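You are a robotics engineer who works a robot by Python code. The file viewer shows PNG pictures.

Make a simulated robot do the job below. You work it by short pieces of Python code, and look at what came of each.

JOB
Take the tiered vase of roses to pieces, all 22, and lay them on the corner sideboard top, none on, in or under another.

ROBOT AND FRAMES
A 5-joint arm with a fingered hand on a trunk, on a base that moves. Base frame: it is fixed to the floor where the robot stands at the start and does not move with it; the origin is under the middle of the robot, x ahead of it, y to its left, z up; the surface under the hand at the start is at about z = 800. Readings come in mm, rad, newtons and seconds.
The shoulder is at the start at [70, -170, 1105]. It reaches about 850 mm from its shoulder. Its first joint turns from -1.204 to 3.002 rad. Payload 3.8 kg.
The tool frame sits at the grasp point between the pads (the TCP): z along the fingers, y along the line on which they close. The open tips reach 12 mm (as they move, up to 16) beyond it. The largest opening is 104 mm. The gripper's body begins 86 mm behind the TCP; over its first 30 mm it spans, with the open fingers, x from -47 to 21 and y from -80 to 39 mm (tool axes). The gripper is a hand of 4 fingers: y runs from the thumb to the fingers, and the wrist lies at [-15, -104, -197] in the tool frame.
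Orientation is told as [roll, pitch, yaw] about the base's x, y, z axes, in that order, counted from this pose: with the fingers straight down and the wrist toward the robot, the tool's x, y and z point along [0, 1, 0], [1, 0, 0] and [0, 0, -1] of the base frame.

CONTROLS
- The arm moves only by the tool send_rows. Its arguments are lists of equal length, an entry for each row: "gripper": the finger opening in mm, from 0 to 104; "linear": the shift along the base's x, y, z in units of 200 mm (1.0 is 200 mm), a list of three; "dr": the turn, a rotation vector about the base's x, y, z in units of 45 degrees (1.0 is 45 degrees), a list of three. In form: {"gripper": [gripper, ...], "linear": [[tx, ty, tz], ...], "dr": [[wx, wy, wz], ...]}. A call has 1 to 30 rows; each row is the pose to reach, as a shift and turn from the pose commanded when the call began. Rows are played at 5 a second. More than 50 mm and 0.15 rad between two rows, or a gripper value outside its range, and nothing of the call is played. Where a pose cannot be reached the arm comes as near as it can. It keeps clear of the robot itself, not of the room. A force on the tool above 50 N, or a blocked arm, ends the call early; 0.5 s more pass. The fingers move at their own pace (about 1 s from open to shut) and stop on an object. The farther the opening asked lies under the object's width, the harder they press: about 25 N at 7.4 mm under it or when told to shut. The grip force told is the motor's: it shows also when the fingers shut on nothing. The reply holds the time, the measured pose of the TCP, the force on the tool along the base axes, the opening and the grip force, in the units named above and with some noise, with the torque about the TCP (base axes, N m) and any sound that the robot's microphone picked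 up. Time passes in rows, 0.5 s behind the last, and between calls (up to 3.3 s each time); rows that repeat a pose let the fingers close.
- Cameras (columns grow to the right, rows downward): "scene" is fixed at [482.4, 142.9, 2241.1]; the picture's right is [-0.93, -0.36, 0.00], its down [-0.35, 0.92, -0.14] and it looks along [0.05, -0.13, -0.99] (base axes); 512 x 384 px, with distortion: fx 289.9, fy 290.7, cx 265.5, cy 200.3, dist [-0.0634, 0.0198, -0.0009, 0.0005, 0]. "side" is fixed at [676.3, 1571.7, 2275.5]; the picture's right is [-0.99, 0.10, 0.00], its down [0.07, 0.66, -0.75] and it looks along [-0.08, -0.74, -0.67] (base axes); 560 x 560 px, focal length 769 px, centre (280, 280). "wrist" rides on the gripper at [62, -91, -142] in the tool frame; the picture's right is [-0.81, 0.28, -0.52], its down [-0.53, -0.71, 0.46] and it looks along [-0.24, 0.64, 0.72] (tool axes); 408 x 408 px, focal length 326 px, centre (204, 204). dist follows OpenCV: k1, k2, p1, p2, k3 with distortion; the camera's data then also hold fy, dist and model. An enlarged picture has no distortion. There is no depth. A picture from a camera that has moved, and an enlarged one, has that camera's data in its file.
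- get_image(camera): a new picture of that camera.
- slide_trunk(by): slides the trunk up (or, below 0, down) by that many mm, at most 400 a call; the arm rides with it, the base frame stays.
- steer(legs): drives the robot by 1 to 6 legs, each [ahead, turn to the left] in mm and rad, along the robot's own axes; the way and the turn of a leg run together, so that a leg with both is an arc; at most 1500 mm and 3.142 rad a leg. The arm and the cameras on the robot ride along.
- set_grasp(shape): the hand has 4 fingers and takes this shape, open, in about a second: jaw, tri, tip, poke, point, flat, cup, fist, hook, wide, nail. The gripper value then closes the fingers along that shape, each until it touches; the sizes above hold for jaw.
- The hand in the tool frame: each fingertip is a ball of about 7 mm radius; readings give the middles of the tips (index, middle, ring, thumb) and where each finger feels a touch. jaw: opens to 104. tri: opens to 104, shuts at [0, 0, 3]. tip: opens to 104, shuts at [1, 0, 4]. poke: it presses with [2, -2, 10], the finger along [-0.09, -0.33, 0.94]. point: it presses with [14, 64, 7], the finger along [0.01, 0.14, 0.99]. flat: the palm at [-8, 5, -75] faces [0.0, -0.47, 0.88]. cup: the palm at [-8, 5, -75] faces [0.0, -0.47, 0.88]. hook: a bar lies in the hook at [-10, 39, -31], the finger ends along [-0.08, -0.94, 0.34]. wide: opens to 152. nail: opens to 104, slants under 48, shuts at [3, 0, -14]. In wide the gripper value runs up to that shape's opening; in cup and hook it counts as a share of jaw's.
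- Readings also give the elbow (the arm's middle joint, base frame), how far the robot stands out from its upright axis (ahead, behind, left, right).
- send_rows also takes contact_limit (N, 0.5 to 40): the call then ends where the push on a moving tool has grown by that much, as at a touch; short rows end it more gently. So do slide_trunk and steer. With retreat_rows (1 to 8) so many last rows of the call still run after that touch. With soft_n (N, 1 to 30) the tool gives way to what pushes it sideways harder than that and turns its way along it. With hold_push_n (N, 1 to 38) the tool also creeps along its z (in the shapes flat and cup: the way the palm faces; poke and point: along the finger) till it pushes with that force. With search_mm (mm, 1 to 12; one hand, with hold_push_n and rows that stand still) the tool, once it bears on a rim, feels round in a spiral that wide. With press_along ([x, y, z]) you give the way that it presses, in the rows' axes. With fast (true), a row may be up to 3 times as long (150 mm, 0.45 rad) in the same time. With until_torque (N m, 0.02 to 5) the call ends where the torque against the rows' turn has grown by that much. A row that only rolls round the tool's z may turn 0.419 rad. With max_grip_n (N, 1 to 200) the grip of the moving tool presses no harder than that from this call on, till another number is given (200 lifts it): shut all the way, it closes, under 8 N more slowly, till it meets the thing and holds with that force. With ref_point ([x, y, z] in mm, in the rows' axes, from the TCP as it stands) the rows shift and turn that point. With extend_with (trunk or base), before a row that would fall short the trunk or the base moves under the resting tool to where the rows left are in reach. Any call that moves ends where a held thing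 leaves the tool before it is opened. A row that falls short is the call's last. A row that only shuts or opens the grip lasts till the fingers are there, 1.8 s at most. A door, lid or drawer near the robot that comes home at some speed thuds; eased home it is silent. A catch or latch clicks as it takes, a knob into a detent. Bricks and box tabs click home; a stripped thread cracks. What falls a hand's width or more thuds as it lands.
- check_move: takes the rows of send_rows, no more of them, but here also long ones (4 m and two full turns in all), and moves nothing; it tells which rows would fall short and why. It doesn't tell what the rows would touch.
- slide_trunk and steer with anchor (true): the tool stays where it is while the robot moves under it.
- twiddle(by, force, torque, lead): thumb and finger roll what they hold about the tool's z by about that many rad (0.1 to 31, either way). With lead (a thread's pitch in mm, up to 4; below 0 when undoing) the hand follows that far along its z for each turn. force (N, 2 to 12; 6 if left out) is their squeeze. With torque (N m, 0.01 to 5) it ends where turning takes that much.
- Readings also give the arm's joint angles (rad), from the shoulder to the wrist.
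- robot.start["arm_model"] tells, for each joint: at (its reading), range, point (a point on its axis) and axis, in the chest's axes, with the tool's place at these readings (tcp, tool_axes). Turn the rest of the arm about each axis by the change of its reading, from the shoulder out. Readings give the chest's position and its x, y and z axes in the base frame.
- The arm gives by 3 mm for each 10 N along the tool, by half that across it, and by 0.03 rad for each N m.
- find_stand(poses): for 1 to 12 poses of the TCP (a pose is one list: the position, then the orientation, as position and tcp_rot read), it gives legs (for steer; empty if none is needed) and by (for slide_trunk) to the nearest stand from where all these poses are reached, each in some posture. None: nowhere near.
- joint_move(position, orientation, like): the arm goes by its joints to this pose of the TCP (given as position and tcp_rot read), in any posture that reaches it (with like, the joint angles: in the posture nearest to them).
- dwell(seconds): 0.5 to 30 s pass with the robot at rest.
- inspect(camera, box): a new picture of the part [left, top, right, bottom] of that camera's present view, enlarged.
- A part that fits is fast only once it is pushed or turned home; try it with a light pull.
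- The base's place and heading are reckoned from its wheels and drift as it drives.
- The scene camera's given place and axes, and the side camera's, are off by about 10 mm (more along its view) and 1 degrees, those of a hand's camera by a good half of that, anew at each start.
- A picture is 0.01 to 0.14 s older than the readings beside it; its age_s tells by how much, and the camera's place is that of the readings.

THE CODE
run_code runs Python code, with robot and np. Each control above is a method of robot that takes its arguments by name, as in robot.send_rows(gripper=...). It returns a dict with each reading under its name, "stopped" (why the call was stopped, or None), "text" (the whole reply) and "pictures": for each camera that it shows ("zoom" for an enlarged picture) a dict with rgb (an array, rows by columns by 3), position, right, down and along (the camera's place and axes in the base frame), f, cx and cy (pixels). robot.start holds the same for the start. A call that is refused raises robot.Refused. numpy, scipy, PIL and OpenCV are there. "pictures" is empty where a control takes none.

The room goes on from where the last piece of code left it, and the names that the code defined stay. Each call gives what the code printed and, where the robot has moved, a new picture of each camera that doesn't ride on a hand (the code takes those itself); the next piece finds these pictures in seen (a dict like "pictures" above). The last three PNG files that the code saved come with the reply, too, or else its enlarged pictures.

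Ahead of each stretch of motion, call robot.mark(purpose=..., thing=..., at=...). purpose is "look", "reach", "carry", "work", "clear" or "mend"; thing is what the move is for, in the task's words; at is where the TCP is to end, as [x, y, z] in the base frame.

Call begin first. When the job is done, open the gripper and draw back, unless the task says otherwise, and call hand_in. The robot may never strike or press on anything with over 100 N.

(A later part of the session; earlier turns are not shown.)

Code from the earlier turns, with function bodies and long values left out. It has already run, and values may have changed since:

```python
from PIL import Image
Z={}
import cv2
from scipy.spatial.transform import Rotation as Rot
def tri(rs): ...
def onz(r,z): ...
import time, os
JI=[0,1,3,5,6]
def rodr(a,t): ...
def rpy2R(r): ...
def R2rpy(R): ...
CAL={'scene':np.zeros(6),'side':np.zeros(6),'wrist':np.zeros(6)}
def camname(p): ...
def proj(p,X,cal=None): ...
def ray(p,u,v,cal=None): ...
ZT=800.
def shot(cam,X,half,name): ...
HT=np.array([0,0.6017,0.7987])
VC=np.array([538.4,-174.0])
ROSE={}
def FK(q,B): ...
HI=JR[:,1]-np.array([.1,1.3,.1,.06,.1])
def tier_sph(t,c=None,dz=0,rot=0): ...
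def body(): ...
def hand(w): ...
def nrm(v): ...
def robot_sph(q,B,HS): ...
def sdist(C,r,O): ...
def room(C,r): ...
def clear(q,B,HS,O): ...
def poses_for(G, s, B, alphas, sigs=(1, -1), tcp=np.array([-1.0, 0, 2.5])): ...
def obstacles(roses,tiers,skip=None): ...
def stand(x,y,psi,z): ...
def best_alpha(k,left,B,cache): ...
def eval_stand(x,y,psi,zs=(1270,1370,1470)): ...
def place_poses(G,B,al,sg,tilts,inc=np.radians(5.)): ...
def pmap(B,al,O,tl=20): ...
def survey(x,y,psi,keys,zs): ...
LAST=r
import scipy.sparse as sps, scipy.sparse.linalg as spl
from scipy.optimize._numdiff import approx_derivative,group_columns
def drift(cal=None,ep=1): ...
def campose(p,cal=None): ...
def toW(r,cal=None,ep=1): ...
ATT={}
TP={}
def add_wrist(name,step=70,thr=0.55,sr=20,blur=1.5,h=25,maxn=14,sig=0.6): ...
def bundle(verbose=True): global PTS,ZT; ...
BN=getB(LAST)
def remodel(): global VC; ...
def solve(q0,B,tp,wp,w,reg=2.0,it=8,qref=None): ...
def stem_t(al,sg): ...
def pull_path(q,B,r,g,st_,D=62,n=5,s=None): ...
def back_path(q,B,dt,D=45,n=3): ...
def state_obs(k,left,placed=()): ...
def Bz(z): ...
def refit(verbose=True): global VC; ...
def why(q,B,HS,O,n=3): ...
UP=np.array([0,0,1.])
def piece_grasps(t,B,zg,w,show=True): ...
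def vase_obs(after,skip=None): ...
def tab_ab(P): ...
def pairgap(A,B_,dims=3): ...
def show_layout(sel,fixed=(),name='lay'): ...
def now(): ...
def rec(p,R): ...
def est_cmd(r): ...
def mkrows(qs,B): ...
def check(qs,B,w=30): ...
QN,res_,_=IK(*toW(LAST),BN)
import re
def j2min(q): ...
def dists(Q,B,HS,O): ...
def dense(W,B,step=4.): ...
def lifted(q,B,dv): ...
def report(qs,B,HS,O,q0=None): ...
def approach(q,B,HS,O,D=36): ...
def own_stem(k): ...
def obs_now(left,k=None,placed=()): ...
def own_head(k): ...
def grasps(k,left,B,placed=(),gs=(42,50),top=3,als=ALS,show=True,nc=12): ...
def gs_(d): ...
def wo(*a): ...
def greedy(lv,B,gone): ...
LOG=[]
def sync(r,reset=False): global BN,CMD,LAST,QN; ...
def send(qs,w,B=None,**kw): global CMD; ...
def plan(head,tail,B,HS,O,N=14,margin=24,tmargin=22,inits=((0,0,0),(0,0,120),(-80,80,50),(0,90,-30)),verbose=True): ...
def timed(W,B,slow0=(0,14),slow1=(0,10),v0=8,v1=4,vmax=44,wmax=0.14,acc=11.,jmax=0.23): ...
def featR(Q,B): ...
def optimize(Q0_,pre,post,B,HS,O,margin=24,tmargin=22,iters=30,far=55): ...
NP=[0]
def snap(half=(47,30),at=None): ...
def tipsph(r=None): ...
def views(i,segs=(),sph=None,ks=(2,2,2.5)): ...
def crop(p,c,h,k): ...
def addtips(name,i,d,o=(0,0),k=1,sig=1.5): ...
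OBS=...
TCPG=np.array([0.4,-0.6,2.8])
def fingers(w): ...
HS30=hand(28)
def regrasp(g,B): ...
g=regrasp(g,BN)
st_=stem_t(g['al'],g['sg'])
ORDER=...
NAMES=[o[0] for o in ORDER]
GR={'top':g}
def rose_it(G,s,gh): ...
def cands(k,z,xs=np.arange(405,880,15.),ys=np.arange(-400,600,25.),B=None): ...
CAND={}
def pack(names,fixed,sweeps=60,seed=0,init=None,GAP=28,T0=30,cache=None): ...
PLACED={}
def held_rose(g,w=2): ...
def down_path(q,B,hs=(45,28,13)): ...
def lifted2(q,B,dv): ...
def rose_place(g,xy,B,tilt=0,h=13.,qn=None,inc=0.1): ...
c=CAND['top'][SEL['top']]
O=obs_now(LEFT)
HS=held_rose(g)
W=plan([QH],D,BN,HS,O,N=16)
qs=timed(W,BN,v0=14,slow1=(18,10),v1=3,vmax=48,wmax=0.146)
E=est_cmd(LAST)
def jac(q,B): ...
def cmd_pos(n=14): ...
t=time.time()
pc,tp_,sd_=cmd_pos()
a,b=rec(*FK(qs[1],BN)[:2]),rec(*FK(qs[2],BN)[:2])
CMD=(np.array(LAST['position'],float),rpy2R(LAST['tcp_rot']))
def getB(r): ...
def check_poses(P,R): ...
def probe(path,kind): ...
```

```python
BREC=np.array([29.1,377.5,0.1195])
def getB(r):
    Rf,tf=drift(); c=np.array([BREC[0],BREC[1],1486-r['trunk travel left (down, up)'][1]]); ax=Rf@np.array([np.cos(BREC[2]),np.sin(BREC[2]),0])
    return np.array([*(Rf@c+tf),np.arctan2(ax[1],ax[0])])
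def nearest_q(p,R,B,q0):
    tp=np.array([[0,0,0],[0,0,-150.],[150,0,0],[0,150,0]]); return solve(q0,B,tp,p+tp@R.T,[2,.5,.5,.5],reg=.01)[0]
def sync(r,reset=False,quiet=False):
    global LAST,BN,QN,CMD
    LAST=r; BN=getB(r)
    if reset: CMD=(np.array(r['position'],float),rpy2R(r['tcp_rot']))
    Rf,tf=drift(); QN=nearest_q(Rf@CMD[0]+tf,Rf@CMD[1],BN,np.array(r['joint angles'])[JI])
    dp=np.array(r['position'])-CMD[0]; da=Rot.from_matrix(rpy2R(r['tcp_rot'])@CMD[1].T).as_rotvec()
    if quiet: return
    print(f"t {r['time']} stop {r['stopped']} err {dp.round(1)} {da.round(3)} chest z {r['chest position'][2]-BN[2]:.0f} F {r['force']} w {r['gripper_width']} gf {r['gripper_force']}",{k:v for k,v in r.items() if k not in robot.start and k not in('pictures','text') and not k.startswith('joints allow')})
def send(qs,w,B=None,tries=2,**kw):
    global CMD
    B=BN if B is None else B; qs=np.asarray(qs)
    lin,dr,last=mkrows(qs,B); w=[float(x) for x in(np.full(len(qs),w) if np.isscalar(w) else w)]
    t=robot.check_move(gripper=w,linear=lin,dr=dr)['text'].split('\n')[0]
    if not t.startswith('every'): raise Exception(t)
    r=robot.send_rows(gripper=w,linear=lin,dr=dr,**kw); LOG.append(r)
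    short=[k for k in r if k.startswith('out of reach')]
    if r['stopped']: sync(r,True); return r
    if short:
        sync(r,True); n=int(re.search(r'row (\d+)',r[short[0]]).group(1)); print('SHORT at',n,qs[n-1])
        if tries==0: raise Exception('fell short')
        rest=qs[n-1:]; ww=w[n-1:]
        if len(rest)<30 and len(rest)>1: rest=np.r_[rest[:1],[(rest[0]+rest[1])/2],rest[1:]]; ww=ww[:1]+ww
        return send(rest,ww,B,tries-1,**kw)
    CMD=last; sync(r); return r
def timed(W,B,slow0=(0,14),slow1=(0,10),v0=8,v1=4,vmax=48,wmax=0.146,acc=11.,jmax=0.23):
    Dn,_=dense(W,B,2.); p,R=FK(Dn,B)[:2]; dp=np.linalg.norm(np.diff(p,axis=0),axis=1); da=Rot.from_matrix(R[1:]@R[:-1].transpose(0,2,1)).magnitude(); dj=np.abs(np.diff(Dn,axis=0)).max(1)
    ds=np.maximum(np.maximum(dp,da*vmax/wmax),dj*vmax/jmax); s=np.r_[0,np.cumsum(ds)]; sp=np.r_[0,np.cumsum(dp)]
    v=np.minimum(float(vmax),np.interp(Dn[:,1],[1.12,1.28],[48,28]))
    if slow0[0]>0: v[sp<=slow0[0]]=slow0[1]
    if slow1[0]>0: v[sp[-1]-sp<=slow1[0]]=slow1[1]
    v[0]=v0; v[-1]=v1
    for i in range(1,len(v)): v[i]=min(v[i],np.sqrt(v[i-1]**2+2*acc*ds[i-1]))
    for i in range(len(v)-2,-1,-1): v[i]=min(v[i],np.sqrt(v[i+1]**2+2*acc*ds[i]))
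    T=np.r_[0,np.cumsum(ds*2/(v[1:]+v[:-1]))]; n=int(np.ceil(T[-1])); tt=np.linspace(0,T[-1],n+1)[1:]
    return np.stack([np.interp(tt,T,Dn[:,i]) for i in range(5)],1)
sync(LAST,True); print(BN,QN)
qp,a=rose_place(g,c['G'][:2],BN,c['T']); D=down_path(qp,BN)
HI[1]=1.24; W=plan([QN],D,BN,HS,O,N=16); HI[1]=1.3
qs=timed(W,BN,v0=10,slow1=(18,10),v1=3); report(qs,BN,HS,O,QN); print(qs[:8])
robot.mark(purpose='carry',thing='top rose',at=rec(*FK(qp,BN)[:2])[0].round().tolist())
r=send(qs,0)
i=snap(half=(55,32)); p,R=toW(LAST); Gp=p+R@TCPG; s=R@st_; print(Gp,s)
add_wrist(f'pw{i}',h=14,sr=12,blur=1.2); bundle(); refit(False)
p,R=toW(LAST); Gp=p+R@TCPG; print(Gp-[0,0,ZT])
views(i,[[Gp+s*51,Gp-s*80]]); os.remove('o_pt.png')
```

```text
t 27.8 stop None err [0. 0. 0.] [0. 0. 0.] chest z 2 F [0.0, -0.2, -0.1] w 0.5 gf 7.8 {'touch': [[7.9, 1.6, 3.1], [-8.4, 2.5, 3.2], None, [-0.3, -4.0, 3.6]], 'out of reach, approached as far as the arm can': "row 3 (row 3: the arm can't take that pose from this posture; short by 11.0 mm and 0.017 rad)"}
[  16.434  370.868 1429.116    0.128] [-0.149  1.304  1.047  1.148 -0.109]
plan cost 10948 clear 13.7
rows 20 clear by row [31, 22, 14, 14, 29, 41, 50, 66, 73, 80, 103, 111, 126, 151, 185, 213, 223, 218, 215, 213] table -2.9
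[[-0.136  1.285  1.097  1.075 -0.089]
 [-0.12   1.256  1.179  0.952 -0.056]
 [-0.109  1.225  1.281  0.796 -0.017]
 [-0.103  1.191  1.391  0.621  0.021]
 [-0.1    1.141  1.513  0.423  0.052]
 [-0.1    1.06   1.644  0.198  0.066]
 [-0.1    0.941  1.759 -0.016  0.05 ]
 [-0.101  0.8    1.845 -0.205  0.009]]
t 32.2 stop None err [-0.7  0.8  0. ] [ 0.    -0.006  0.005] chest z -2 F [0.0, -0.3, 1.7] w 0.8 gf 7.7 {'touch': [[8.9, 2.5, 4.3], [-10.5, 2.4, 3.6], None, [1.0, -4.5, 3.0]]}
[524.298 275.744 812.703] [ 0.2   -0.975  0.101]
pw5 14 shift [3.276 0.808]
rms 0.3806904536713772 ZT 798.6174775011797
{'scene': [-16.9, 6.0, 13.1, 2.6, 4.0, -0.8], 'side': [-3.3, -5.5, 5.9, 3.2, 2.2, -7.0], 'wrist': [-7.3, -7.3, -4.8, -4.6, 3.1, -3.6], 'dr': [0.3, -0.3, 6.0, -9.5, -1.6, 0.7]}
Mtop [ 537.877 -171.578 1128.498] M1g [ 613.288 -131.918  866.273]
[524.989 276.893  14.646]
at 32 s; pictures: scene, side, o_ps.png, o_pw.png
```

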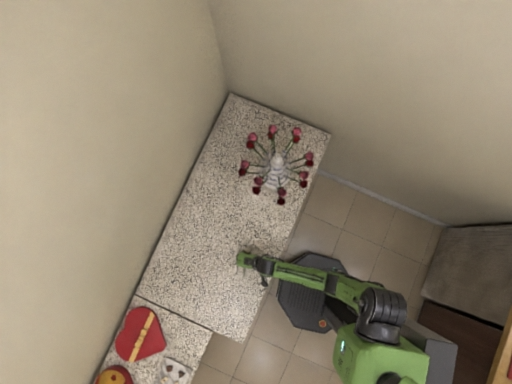

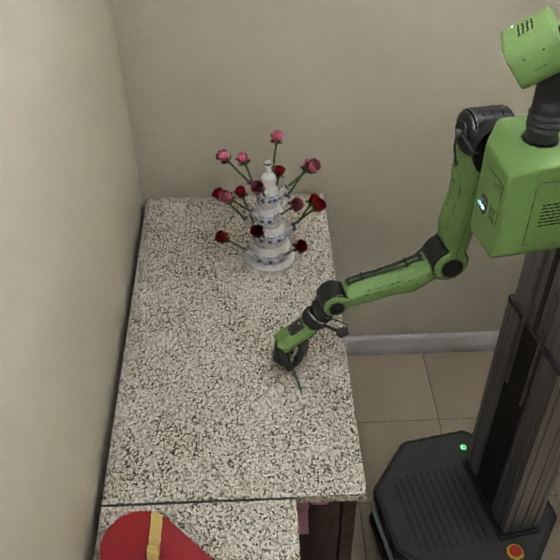

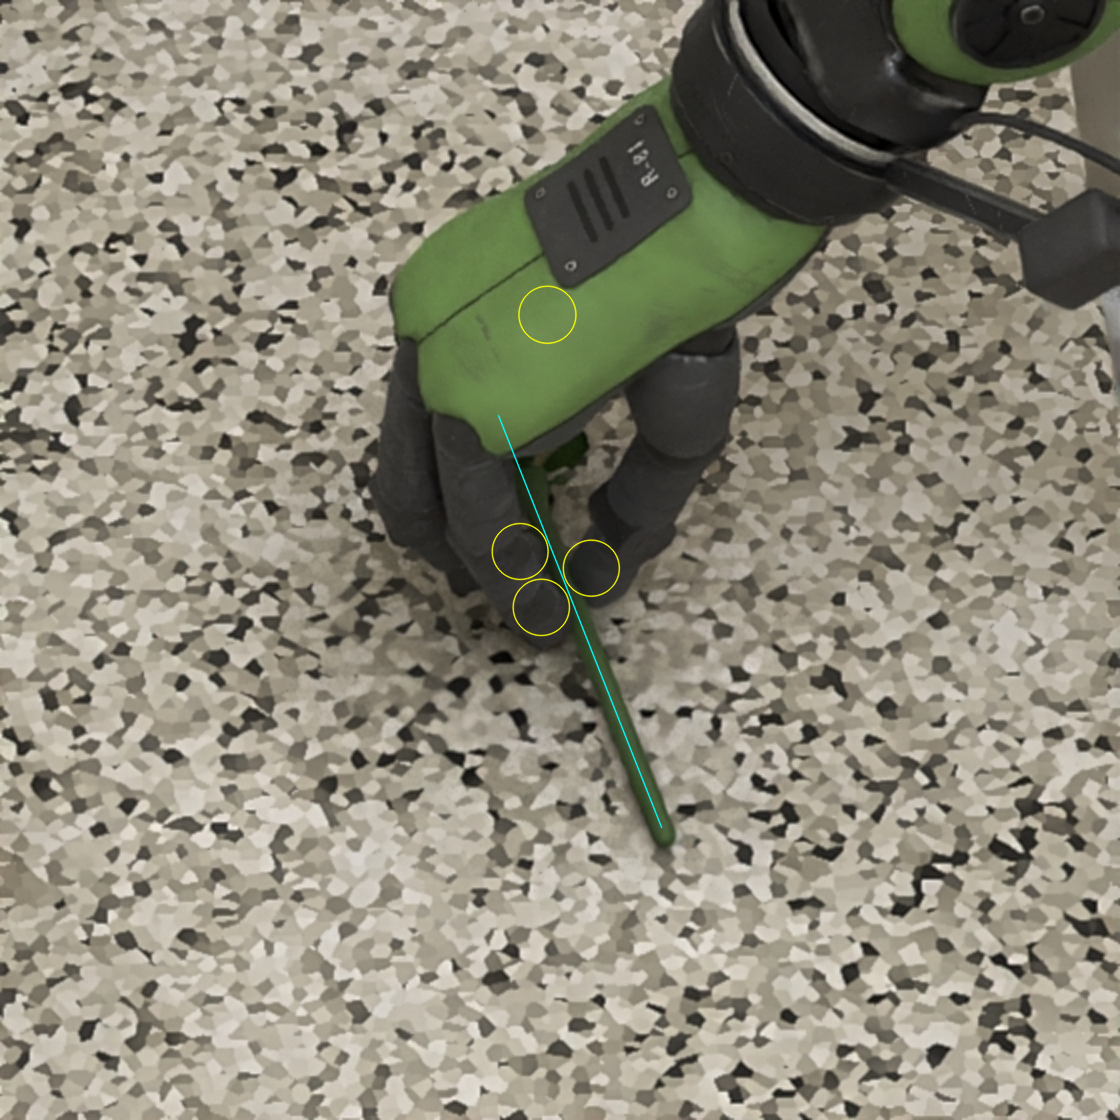

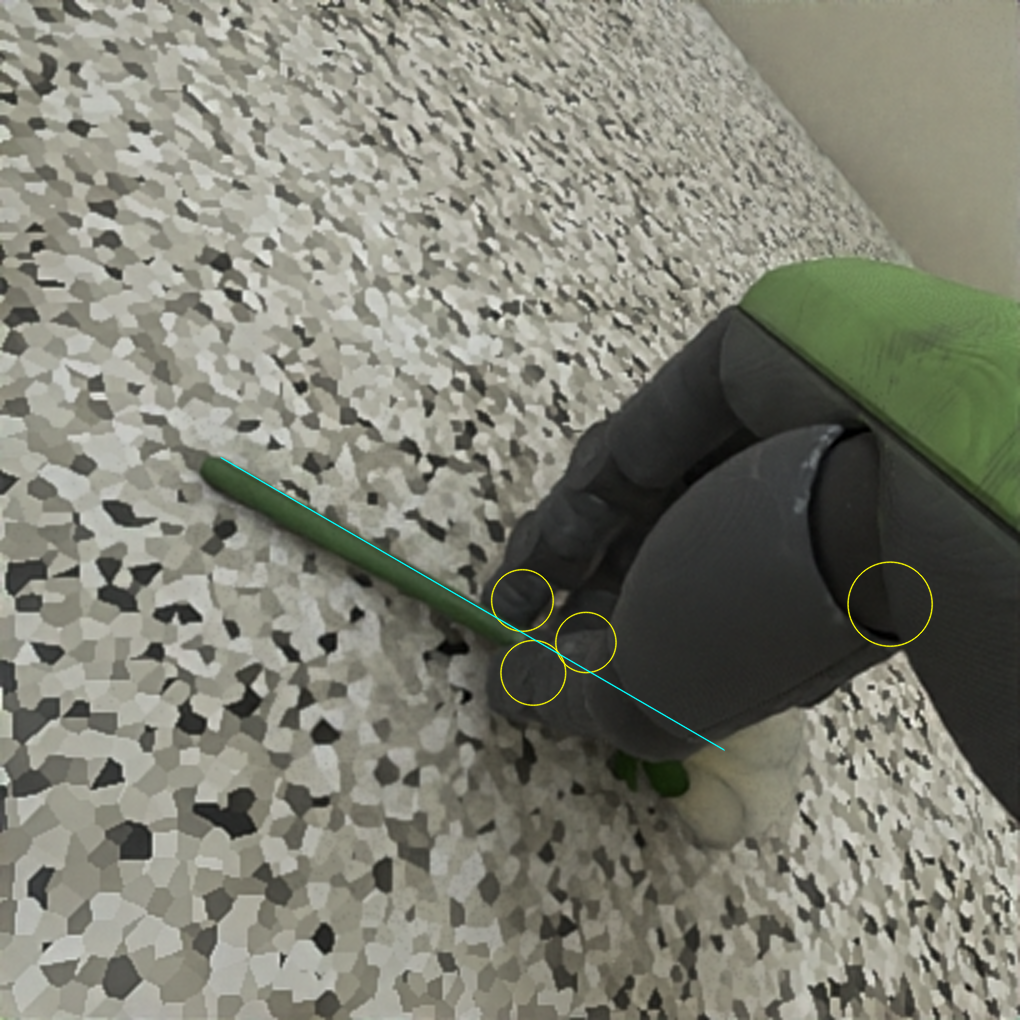

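```python
CAL['off']={}
def rkey(r): return r['time']
def posefix(r,cal,ep):
    Rf,tf=drift(cal,ep); o=cal['off'].get(rkey(r))
    if o is None: return Rf,tf
    c=Rf@np.array(r['position'],float)+tf; Ro=Rot.from_rotvec(o[:3]).as_matrix(); return Ro@Rf,Ro@(tf-c)+c+o[3:]
def toW(r,cal=None,ep=1):
    Rf,tf=posefix(r,CAL if cal is None else cal,ep); return Rf@np.array(r['position'],float)+tf,Rf@rpy2R(r['tcp_rot'])
def campose(p,cal=None):
    cal=CAL if cal is None else cal
    if '_R' not in p:
        Rm=np.array([p['right'],p['down'],p['along']],float).T; u,_,vt=np.linalg.svd(Rm); p['_R']=u@vt; p['_n']=camname(p)
    c=cal[p['_n']]; Rm=p['_R']; pos=np.array(p['position'],float)
    if p['_n']=='wrist':
        if '_r' not in p: p['_r']=next((ATT[n] for n in ATT if Z[n] is p),(LAST,1))
        Rf,tf=posefix(p['_r'][0],cal,p['_r'][1]); Rm=Rf@Rm; pos=Rf@pos+tf
    return pos+Rm@c[3:],Rm@Rot.from_rotvec(c[:3]).as_matrix()
def bundle(verbose=True,iters=6):
    global ZT,PTS
    keys=sorted({o[3] for o in OBS if o[3] not in TP}); P0=[]
    for k in keys:
        if k in PTS: P0.append(PTS[k]); continue
        rs=[ray(Z[o[0]],o[1],o[2]) for o in OBS if o[3]==k]
        P0.append(tri(rs)[0] if len(rs)>1 and not k.startswith('T') else onz(rs[-1],ZT))
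    byp={}
    for o in OBS: byp.setdefault(o[0],[]).append(o)
    rk=sorted({rkey(ATT[n][0]) for n in byp if n in ATT}); ki={k:i for i,k in enumerate(keys)}; NC=25+6*len(rk)
    x0=np.concatenate([CAL['scene'],CAL['side'],CAL['wrist'],CAL['dr'],[ZT]]+[CAL['off'].get(k,np.zeros(6)) for k in rk]+[np.ravel(P0)])
    pre={n:(np.array([ki.get(o[3],-1) for o in os_]),np.array([TP.get(o[3],np.zeros(3)) for o in os_]),np.array([o[3] in TP or o[3][0]=='S' for o in os_]),np.array([o[1:3] for o in os_]),np.array([o[4] for o in os_])[:,None]) for n,os_ in byp.items()}
    isT=np.array([k[0]=='T' for k in keys]); isF=np.array([k[0]=='F' for k in keys])
    def mkcal(x): return {'scene':x[0:6],'side':x[6:12],'wrist':x[12:18],'dr':x[18:24],'off':{k:x[25+6*i:31+6*i] for i,k in enumerate(rk)}}
    def res(x):
        cal=mkcal(x); P=x[NC:].reshape(-1,3); out={}
        for n,(ix,fx,tl,uv,sg) in pre.items():
            X=np.where(ix[:,None]>=0,P[ix],fx)
            if tl.any(): p,R=toW(ATT[n][0],cal,ATT[n][1]); X=np.where(tl[:,None],X@R.T+p,X)
            out[n]=(proj(Z[n],X,cal)-uv)/sg
        return out,cal,P
    def f(x):
        o,cal,P=res(x); out=[v.ravel() for v in o.values()]
        out.append((P[isT,2]-x[24])/0.2); out.append(P[isF,2]/1.)
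        out.append(x[25:NC]/np.tile([.003,.003,.003,1.5,1.5,1.5],len(rk)))
        for c,a,t in(('scene',0.012,8),('side',0.012,8),('wrist',0.007,4)): out+= [cal[c][:3]/a,cal[c][3:]/np.array([t,t,t*1.6])]
        out.append(cal['dr']/np.array([.0007,.0007,.03,20,20,.7])); out.append([(x[24]-800)/4])
        return np.concatenate(out)
    n0=len(f(x0)); Sp=sps.lil_matrix((n0,len(x0)),dtype=int); Sp[:,:25]=1; r=0
    for n,os_ in byp.items():
        if n in ATT: j=25+6*rk.index(rkey(ATT[n][0])); Sp[r:r+2*len(os_),j:j+6]=1
        for o in os_:
            if o[3] in ki: Sp[r:r+2,NC+3*ki[o[3]]:NC+3+3*ki[o[3]]]=1
            r+=2
    for msk in(isT,isF):
        for i in np.where(msk)[0]: Sp[r,NC+2+3*i]=1; r+=1
    for j in range(25,NC): Sp[r,j]=1; r+=1
    Sp=Sp.tocsr(); g=group_columns(Sp); x=x0.copy()
    for it in range(iters):
        e=f(x); J=approx_derivative(f,x,sparsity=(Sp,g),method='2-point',abs_step=1e-6)
        w=1/np.sqrt(1+(e/2.5)**2); A=(J.T@sps.diags(w)@J).tocsc(); x=x-spl.spsolve(A+1e-9*sps.eye(len(x)),J.T@(w*e))
    CAL.update(mkcal(x.copy())); ZT=x[24]; PTS=dict(zip(keys,x[NC:].reshape(-1,3))); e=f(x); k3=np.array([1e3,1e3,1e3,1,1,1])
    if verbose:
        print('rms',np.sqrt(np.mean(e**2)).round(2),'ZT',ZT.round(1),{k:np.round(v*k3,1).tolist() for k,v in CAL.items() if k!='off'})
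        print({k:np.round(v*k3,1).tolist() for k,v in list(CAL['off'].items())[-6:]})
        o=res(x)[0]
        for n in o:
            for ob,d in zip(byp[n],o[n]):
                if np.linalg.norm(d)>3: print(n,ob[3],d*ob[4],end='; ')
for k,(u,v) in dict(S1=(571,266),S2=(672,193),S3=(541,193),S4=(640,120)).items(): OBS.append(('ps5',u/2,v/2,k,0.7))
# the held stem's end is one tool point seen in several pictures
PTS['Send']=np.array([80.,-1,6]); OBS+=[('ps3',564/2,866/2,'Send',1.5),('ps4',582/2,850/2,'Send',1.5),('pw3',212/2.5,472/2.5,'Send',1),('pw4',212/2.5,472/2.5,'Send',1)]
OBS+=[('pw3',44/2.5,410/2.5,'Mtop',1),('pw2',340/2.5,540/2.5,'Mtop',1)]
for k,(u,v) in dict(S1=(997,383),S3=(1008,472)).items(): pass
bundle(); refit(False); print(PTS['Send'],PTS['Mtop'])
p,R=toW(LAST); Gp=p+R@TCPG; print(Gp-[0,0,ZT]); views(5,[[Gp+s*51,Gp-s*80]])
```

```text
rms 0.38 ZT 799.2 {'scene': [-15.0, 6.2, 13.9, 1.7, 6.3, 0.2], 'side': [-3.0, -5.3, 6.7, 2.0, 2.5, -4.4], 'wrist': [-6.6, -7.2, -5.5, -4.3, 3.4, -3.8], 'dr': [0.0, -0.1, 4.3, -8.9, -1.6, 0.1]}
{15.3: [0.9, -0.2, -0.2, -0.6, -0.2, -0.2], 22.2: [-0.2, 0.5, 1.2, 0.1, 0.4, 0.7], 25.3: [-0.0, -0.0, -0.0, 0.1, -0.1, -0.2], 26.8: [-0.2, 0.0, -0.0, -0.1, -0.5, -0.3], 27.8: [0.0, -0.1, -0.0, 0.2, 0.2, -0.3], 32.2: [-1.1, -1.4, -1.0, 0.2, 0.2, 0.6]}
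[77.395 -2.441  5.511] [ 538.354 -170.949 1129.009]
[526.188 277.003  13.999]
at 32 s; pictures: o_ps.png, o_pt.png, o_pw.png
```

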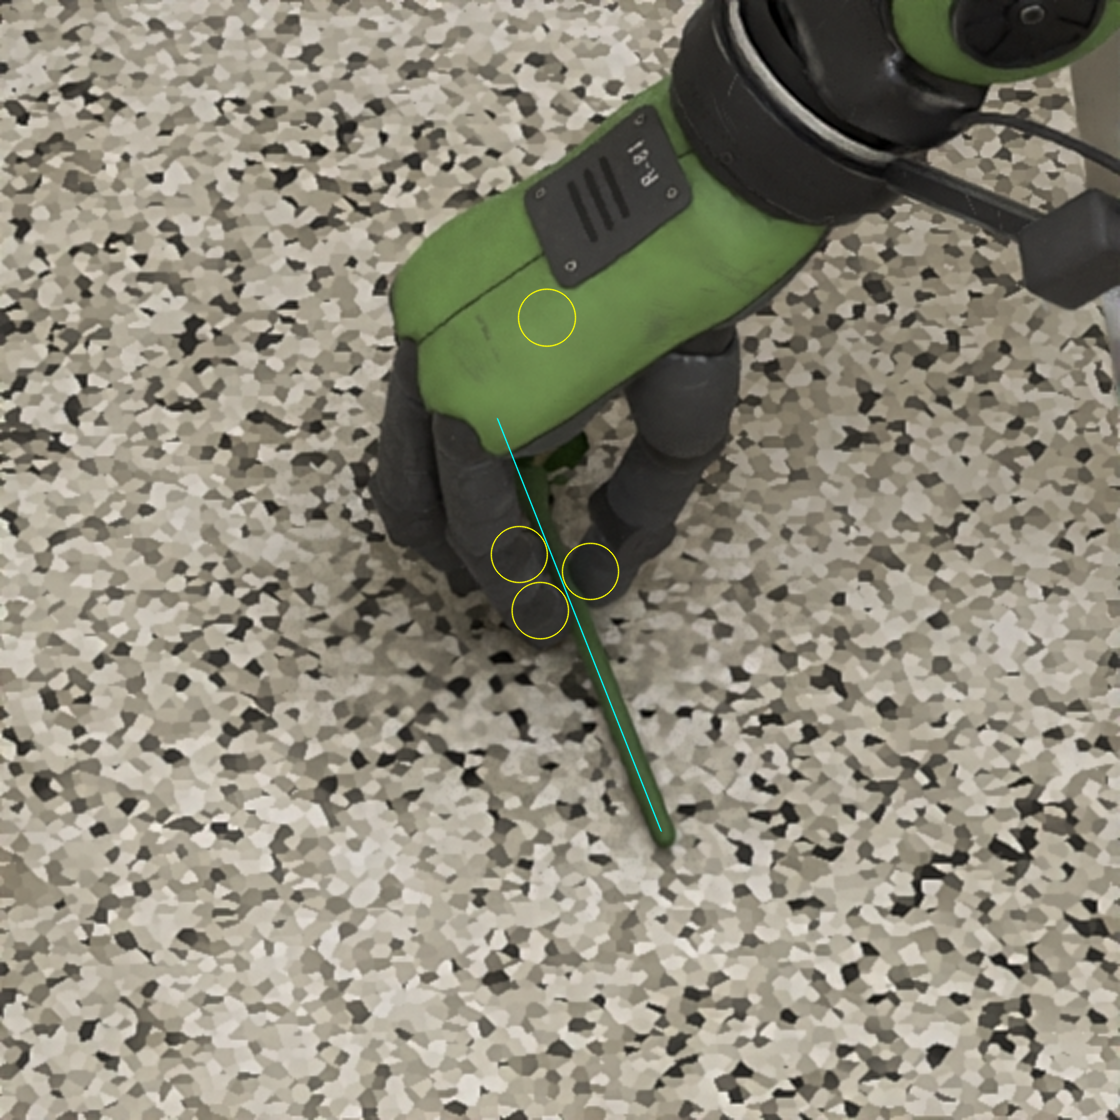

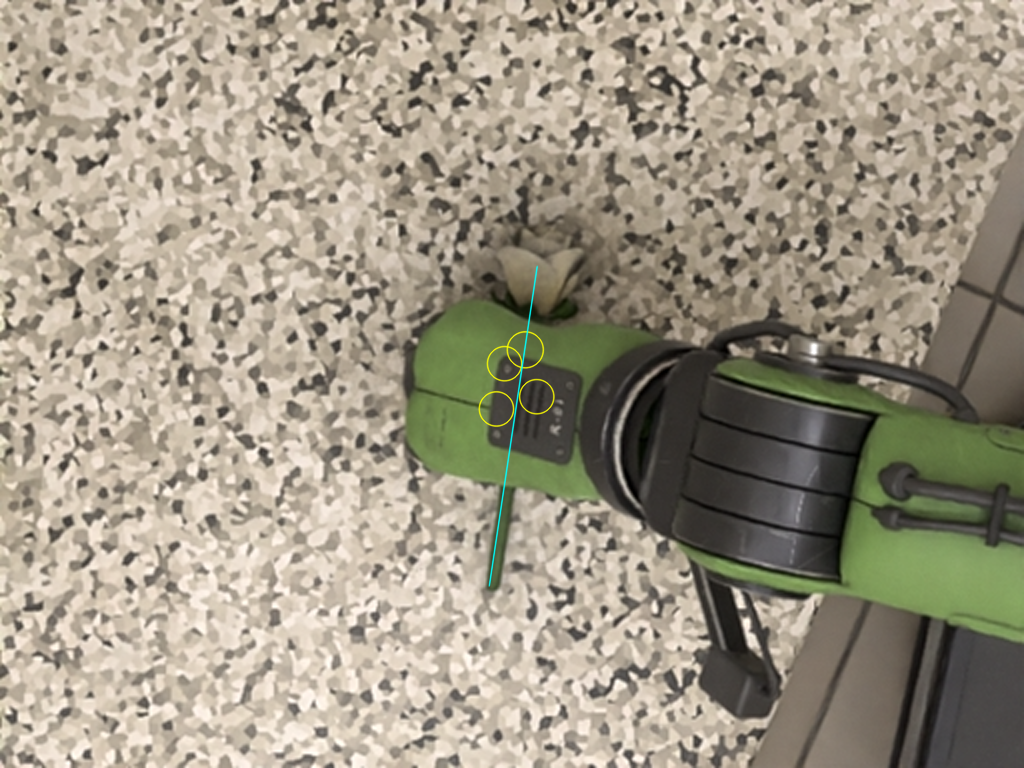

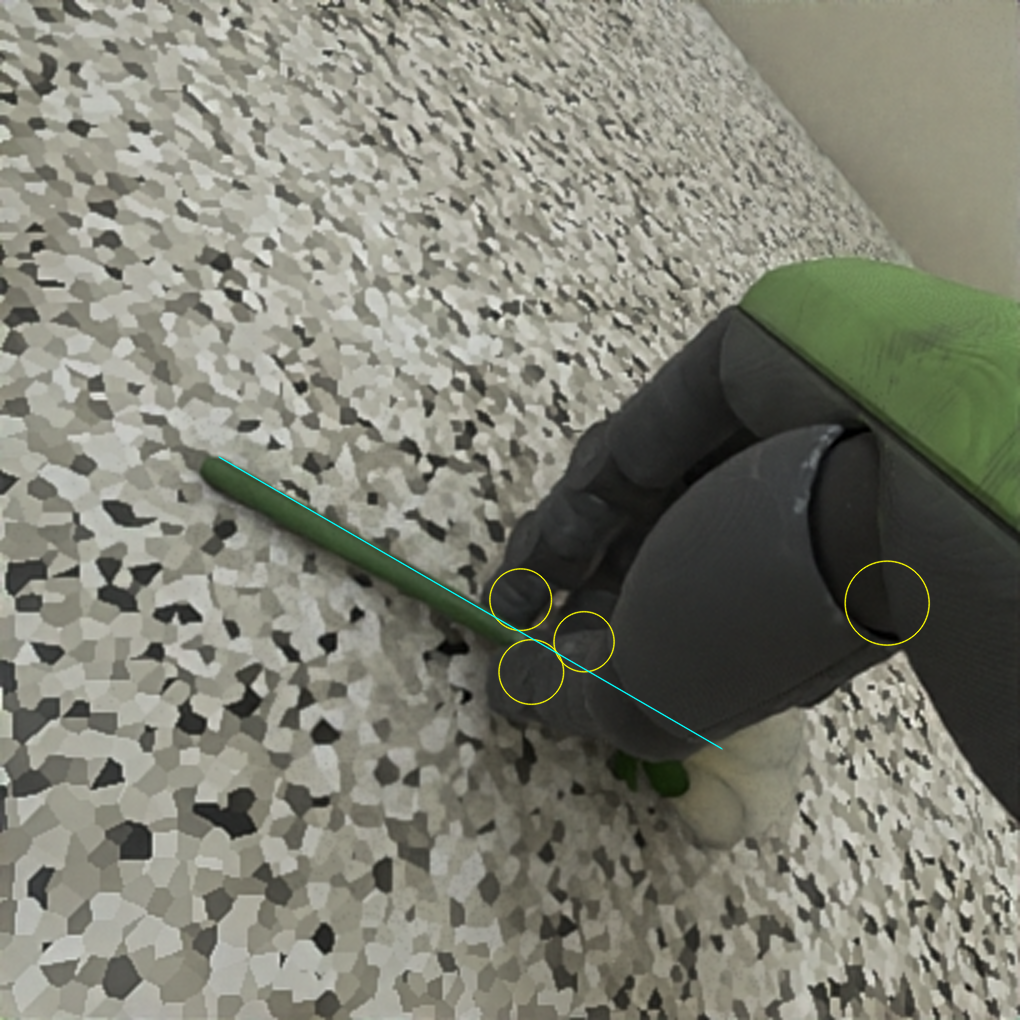

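```python
def camrel(p,r):
    campose(p); R=rpy2R(r['tcp_rot']); return R.T@(np.array(p['position'])-r['position']),R.T@p['_R']
for n in['w0','w1','w2','pw1','pw2','pw3','pw4','pw5']:
    t_,R_=camrel(Z[n],ATT[n][0]); print(n,t_,Rot.from_matrix(R_@camrel(Z['w0'],robot.start)[1].T).as_rotvec())
CT,CR=camrel(Z['w0'],robot.start)
def from_cam(p,r):
    campose(p) if '_R' not in p else None
    R=p['_R']@CR.T; d=dict(r); d['position']=(np.array(p['position'])-R@CT).tolist(); d['tcp_rot']=R2rpy(R).tolist(); return d
for grp in[('w2','hs3','ht3')]+[tuple(f'{a}{i}' for a in('pw','ps','pt')) for i in range(1,6)]:
    d=from_cam(Z[grp[0]],ATT[grp[0]][0])
    for n in grp+(('zw1',) if grp[0]=='pw1' else ()): ATT[n]=(d,1); Z[n].pop('_r',None)
def snap(half=(47,30),at=None):
    global LAST
    NP[0]+=1; i=NP[0]; Z[f'pw{i}']=robot.get_image(camera='wrist')['pictures']['wrist']
    LAST=from_cam(Z[f'pw{i}'],LAST); Z[f'pw{i}'].pop('_r',None); p,R=toW(LAST); c=p if at is None else at
    shot('side',c,half[0],f'ps{i}'); shot('scene',c,half[1],f'pt{i}')
    for n in('ps','pt','pw'): ATT[f'{n}{i}']=(LAST,1)
    print('settled err',(np.array(LAST['position'])-CMD[0]).round(1),Rot.from_matrix(rpy2R(LAST['tcp_rot'])@CMD[1].T).as_rotvec())
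    return i
LAST=ATT['pw5'][0]; print(np.array(LAST['position'])-CMD[0])
for k,(u,v) in dict(S1=(497,434),S2=(560,451),S3=(507,369),S4=(570,385)).items(): OBS.append(('pt5',u/2,v/2,k,0.7))
bundle(); refit(False); print(PTS['Send'],PTS['Mtop'])
p,R=toW(LAST); Gp=p+R@TCPG; print(Gp-[0,0,ZT]); views(5,[[Gp+s*51,Gp-s*80]]); os.remove('o_pt.png'); os.remove('o_ps.png')
```

```text
w0 [  63.2    -91.543 -143.409] [0. 0. 0.]
w1 [  63.3    -91.543 -143.409] [-0. -0.  0.]
w2 [  61.554  -92.891 -142.46 ] [-0.001 -0.002 -0.002]
pw1 [  62.394  -90.209 -142.892] [0.002 0.    0.   ]
pw2 [  62.3    -88.806 -142.303] [0.001 0.    0.   ]
pw3 [  61.43   -89.423 -142.397] [ 0.002 -0.001 -0.001]
pw4 [  62.342  -89.725 -142.616] [-0.002 -0.001 -0.   ]
pw5 [  64.023  -91.391 -140.627] [ 0.001 -0.001 -0.   ]
[-0.804  1.236 -2.793]
rms 0.35 ZT 799.6 {'scene': [-16.3, 5.7, 14.4, 2.6, 3.2, 1.3], 'side': [-2.9, -5.0, 7.1, 0.9, 1.7, -2.2], 'wrist': [-8.5, -6.8, -4.9, -4.4, 3.3, -2.3], 'dr': [0.0, 0.0, 5.6, -8.8, -2.8, 0.0]}
{15.3: [-0.4, -0.0, -0.6, 0.2, 1.5, 0.3], 22.2: [-0.7, 0.8, 1.0, -0.7, -0.7, 0.1], 25.3: [-0.0, -0.0, 0.0, 0.2, -0.3, -0.6], 26.8: [-0.4, -0.0, -0.0, -0.3, -0.8, -1.3], 27.8: [0.0, -0.2, -0.0, 0.5, 0.2, -0.3], 32.2: [1.0, -0.7, -0.7, 0.1, 0.2, 2.2]}
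[78.22  -4.423  4.283] [ 538.473 -172.545 1128.809]
[525.695 276.34   12.37 ]
at 32 s; pictures: o_pw.png
```

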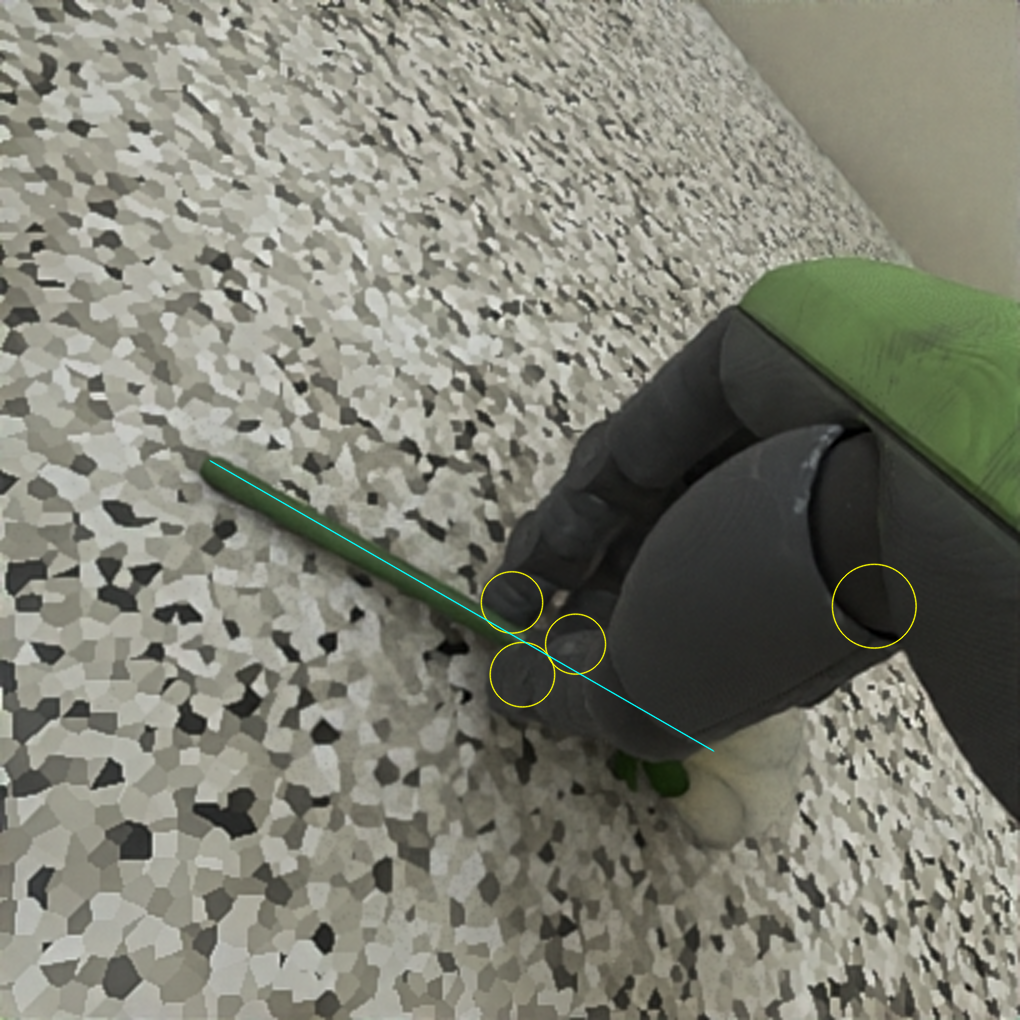

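```python
CT=np.array([62.2,-90.9,-142.2])
for grp,ep in[(('w0','hs','ht'),0),(('w1','hs2','ht2'),0),(('w2','hs3','ht3'),1)]+[(tuple(f'{a}{i}' for a in('pw','ps','pt')),1) for i in range(1,6)]:
    d=from_cam(Z[grp[0]],ATT[grp[0]][0])
    for n in grp+(('zw1',) if grp[0]=='pw1' else ()): ATT[n]=(d,ep); Z[n].pop('_r',None)
bundle(); refit(False)
pc,_,_=cmd_pos(8); print(pc-CMD[0],np.array(ATT['pw5'][0]['position'])-pc); CMD=(pc,CMD[1]); sync(LAST,quiet=True)
def release(k,w=22,w2=None,hs=(5,16,32,50,64)):
    qs=np.array([QN]+[lifted2(QN,BN,np.array([0,0,h])) for h in hs])
    robot.mark(purpose='clear',thing=THING[k],at=rec(*FK(qs[-1],BN)[:2])[0].round().tolist())
    w2=w if w2 is None else w2
    return send(qs,[w]*(len(qs)-2)+[w2]*2)
THING={k:('rose' if k in ROSE else 'vase tier') for k in NAMES}; THING['top']='top rose'; THING['5']='top piece of the vase'
p,R=toW(LAST); Gp=p+R@TCPG; s=R@st_; PLACED['top']=rose_it(Gp,s,51)
r=release('top',w2=28)
i=snap(half=(55,32),at=Gp); views(i,[[Gp+s*51,Gp-s*80]])
```

```text
rms 0.33 ZT 799.5 {'scene': [-16.4, 5.4, 14.8, 3.0, 4.2, -0.1], 'side': [-2.9, -5.0, 7.6, 1.2, 2.5, -4.7], 'wrist': [-8.6, -6.7, -4.6, -4.7, 2.8, -3.4], 'dr': [-0.1, 0.0, 5.4, -8.4, -1.9, 0.2]}
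{15.3: [-0.3, -0.1, -0.6, 0.1, 1.0, -0.2], 22.2: [-0.6, 1.0, 1.0, -0.5, -0.3, 0.7], 25.3: [-0.0, -0.0, -0.0, 0.1, -0.2, -0.2], 26.8: [-0.3, -0.0, -0.0, -0.3, -0.6, -0.7], 27.8: [0.0, -0.2, -0.0, 0.6, 0.0, -0.1], 32.2: [0.6, -0.5, -0.7, -0.1, 0.0, 1.3]}
[-1.314  1.485 -0.4  ] [-0.335  0.674 -1.248]
t 33.9 stop None err [-1.4 -0.8 -1.7] [-0.002 -0.005  0.003] chest z -2 F [-0.1, 0.4, -1.1] w 25.5 gf 0.0 {}
settled err [-1.7 -1.   0.1] [-0.004 -0.003  0.004]
at 34 s; pictures: scene, side, o_ps.png, o_pt.png, o_pw.png
```

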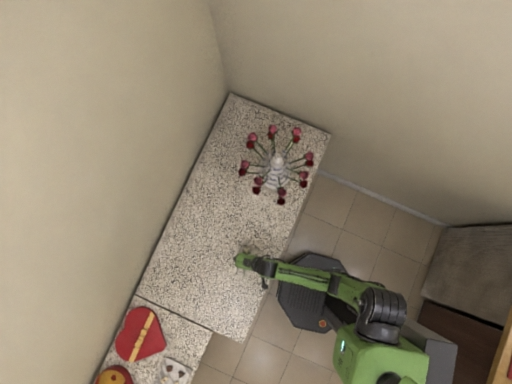

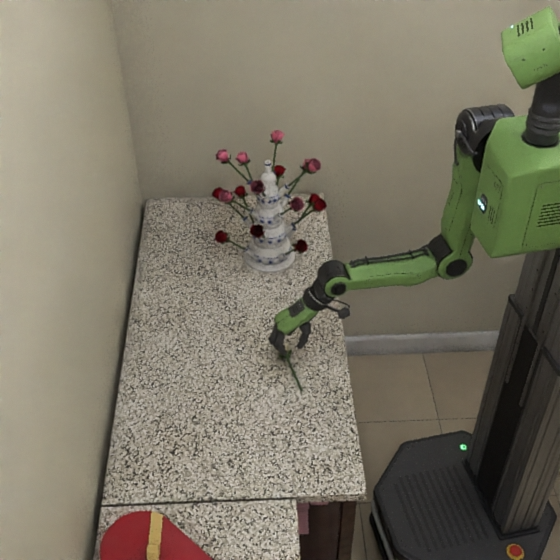

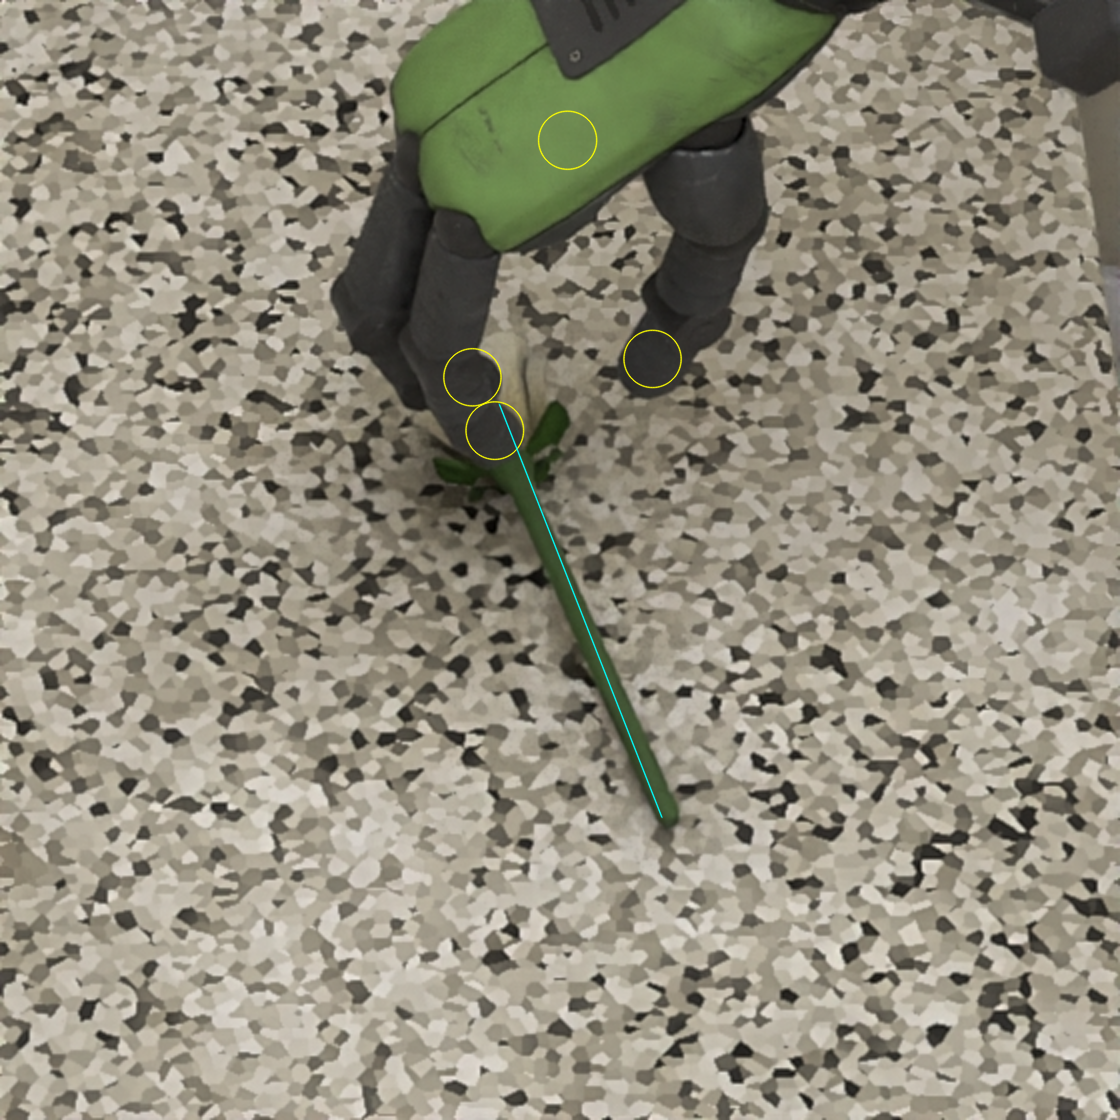

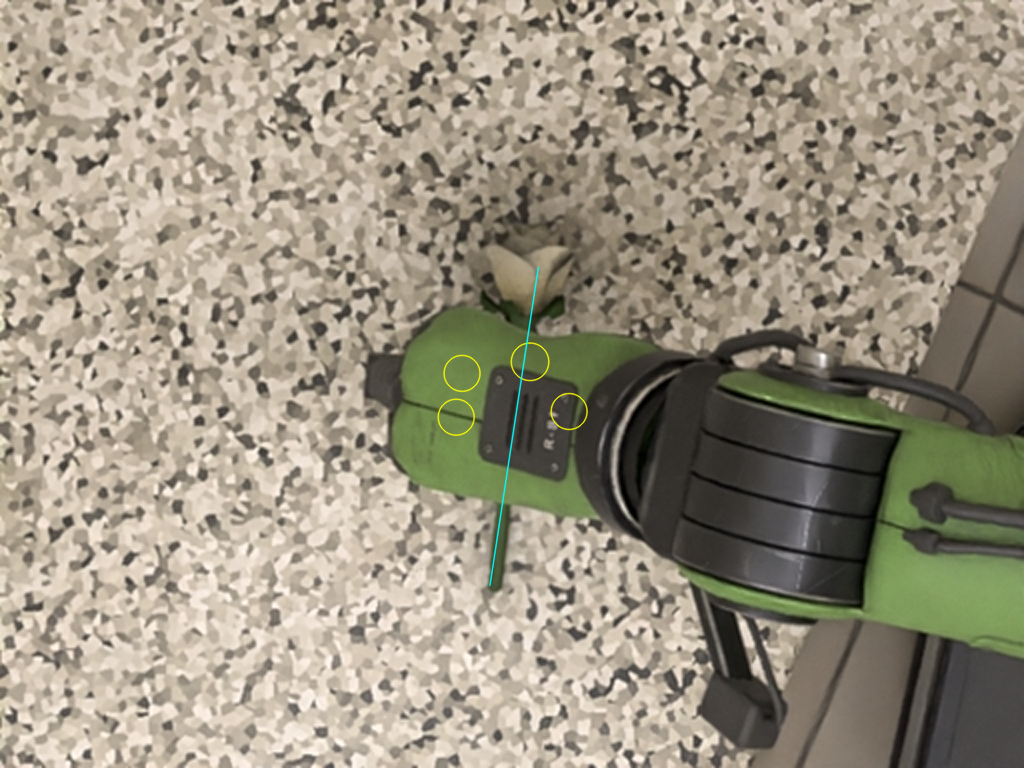

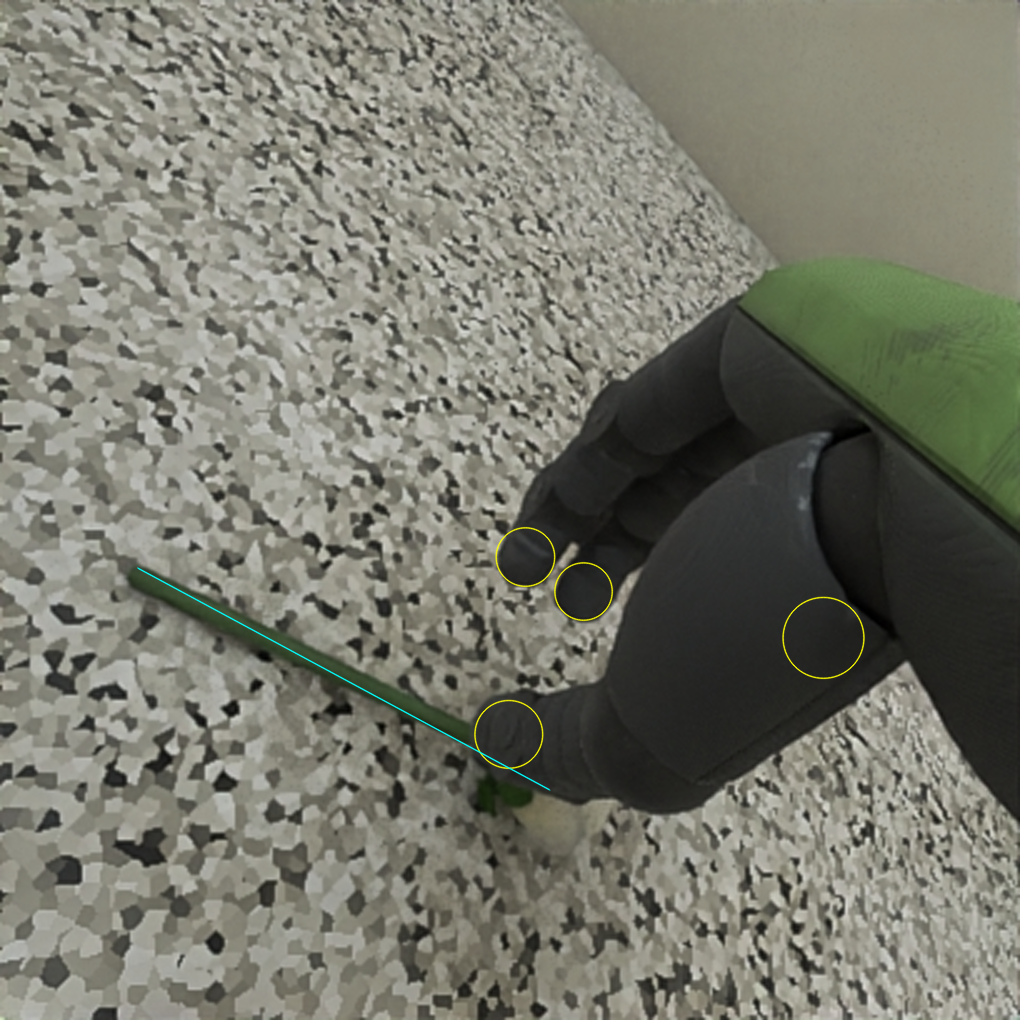

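```python
add_wrist('pw6',h=16,sr=12,blur=1.2); bundle(False); refit(False); print(VC)
shot('side',[*VC,1050],47,'vs'); shot('scene',[*VC,1050],26,'vt')
def profile(p,c,name,zs,k=2,rs=(0,20,40)):
    o,Rm=campose(p); d=nrm(np.r_[c-o[:2],0]); e=np.cross(d,UP); im=cv2.resize(p['rgb'],None,fx=k,fy=k,interpolation=cv2.INTER_CUBIC); im=(255*(im/255.)**0.7).astype(np.uint8)
    for z in zs:
        for r_ in rs:
            for sg in(1,-1):
                u=proj(p,np.r_[c,z]+sg*r_*e)*k; cv2.circle(im,(int(u[0]),int(u[1])),2,(255,0,0),-1)
        cv2.putText(im,str(z),(int(u[0])+5,int(u[1])+4),0,0.45,(255,0,0),1)
    Image.fromarray(im).save(name+'.png')
profile(Z['vs'],VC,'a',range(930,1140,10)); profile(Z['pw2'],VC,'b',range(1040,1140,10),k=2.5,rs=(0,10,20,25))
# later grasps must stay free
def grasp_sweep(k,z):
    B=Bz(z); d=GR[k]; Q=np.r_[[d['q']],back_path(d['q'],B,[0,0,-1.],D=50,n=2)]; C,r=robot_sph(Q,B,HS30); X=np.c_[C.reshape(-1,3),np.tile(r,len(Q))]; return X[X[:,2]-X[:,3]<ZT+130]
SW={k:grasp_sweep(k,z) for k,z in ORDER if k in ROSE and k!='top'}; print({k:len(v) for k,v in SW.items()})
def ok_later(k,c):
    L=[SW[j] for j in NAMES[NAMES.index(k)+1:] if j in SW and len(SW[j])]
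    if k[0]!='1' and c['G'][1]<-60 and c['G'][0]<700: return False
    return not L or sdist(c['it'][:,:3],c['it'][:,3],np.concatenate(L)).min()>30
for k in NAMES[1:]: CAND[k]=[c for c in CAND[k] if ok_later(k,c)]
t=time.time(); CA={}; res=[]
for s_ in range(20):
    res.append(pack(NAMES[1:],list(PLACED.values()),sweeps=150,seed=s_,cache=CA))
    if time.time()-t>80: break
print([round(r[1]) for r in res],time.time()-t)
SEL=min(res,key=lambda r:r[1])[0]; show_layout(SEL,PLACED.values())
```

```text
pw6 14 shift [-0.845  0.662]
[ 537.876 -171.772]
{'4b': 0, '4h': 0, '4d': 0, '4f': 0, '3a': 0, '3c': 0, '3g': 0, '3e': 0, '2b': 0, '2h': 0, '2d': 165, '2f': 0, '1a': 90, '1c': 45, '1g': 41, '1e': 160}
[133, 100, 46, 69, 117, 186, 164, 54, 76, 219, 121, 50, 61, 85, 78, 62, 100, 52, 183, 115] 82.11548137664795
{'3a': 31, '1g': 26, '3c': 19, '3': 24, '4h': 26, '2b': 33, '5': 37, '1c': 41, '1e': 47, '1a': 41, '3e': 27, '2h': 26, '4': 26, '2': 29, '2d': 19, '2f': 30, '4d': 33, '4f': 29, '3g': 28, '4b': 28}
at 34 s; pictures: a.png, b.png, lay.png
```

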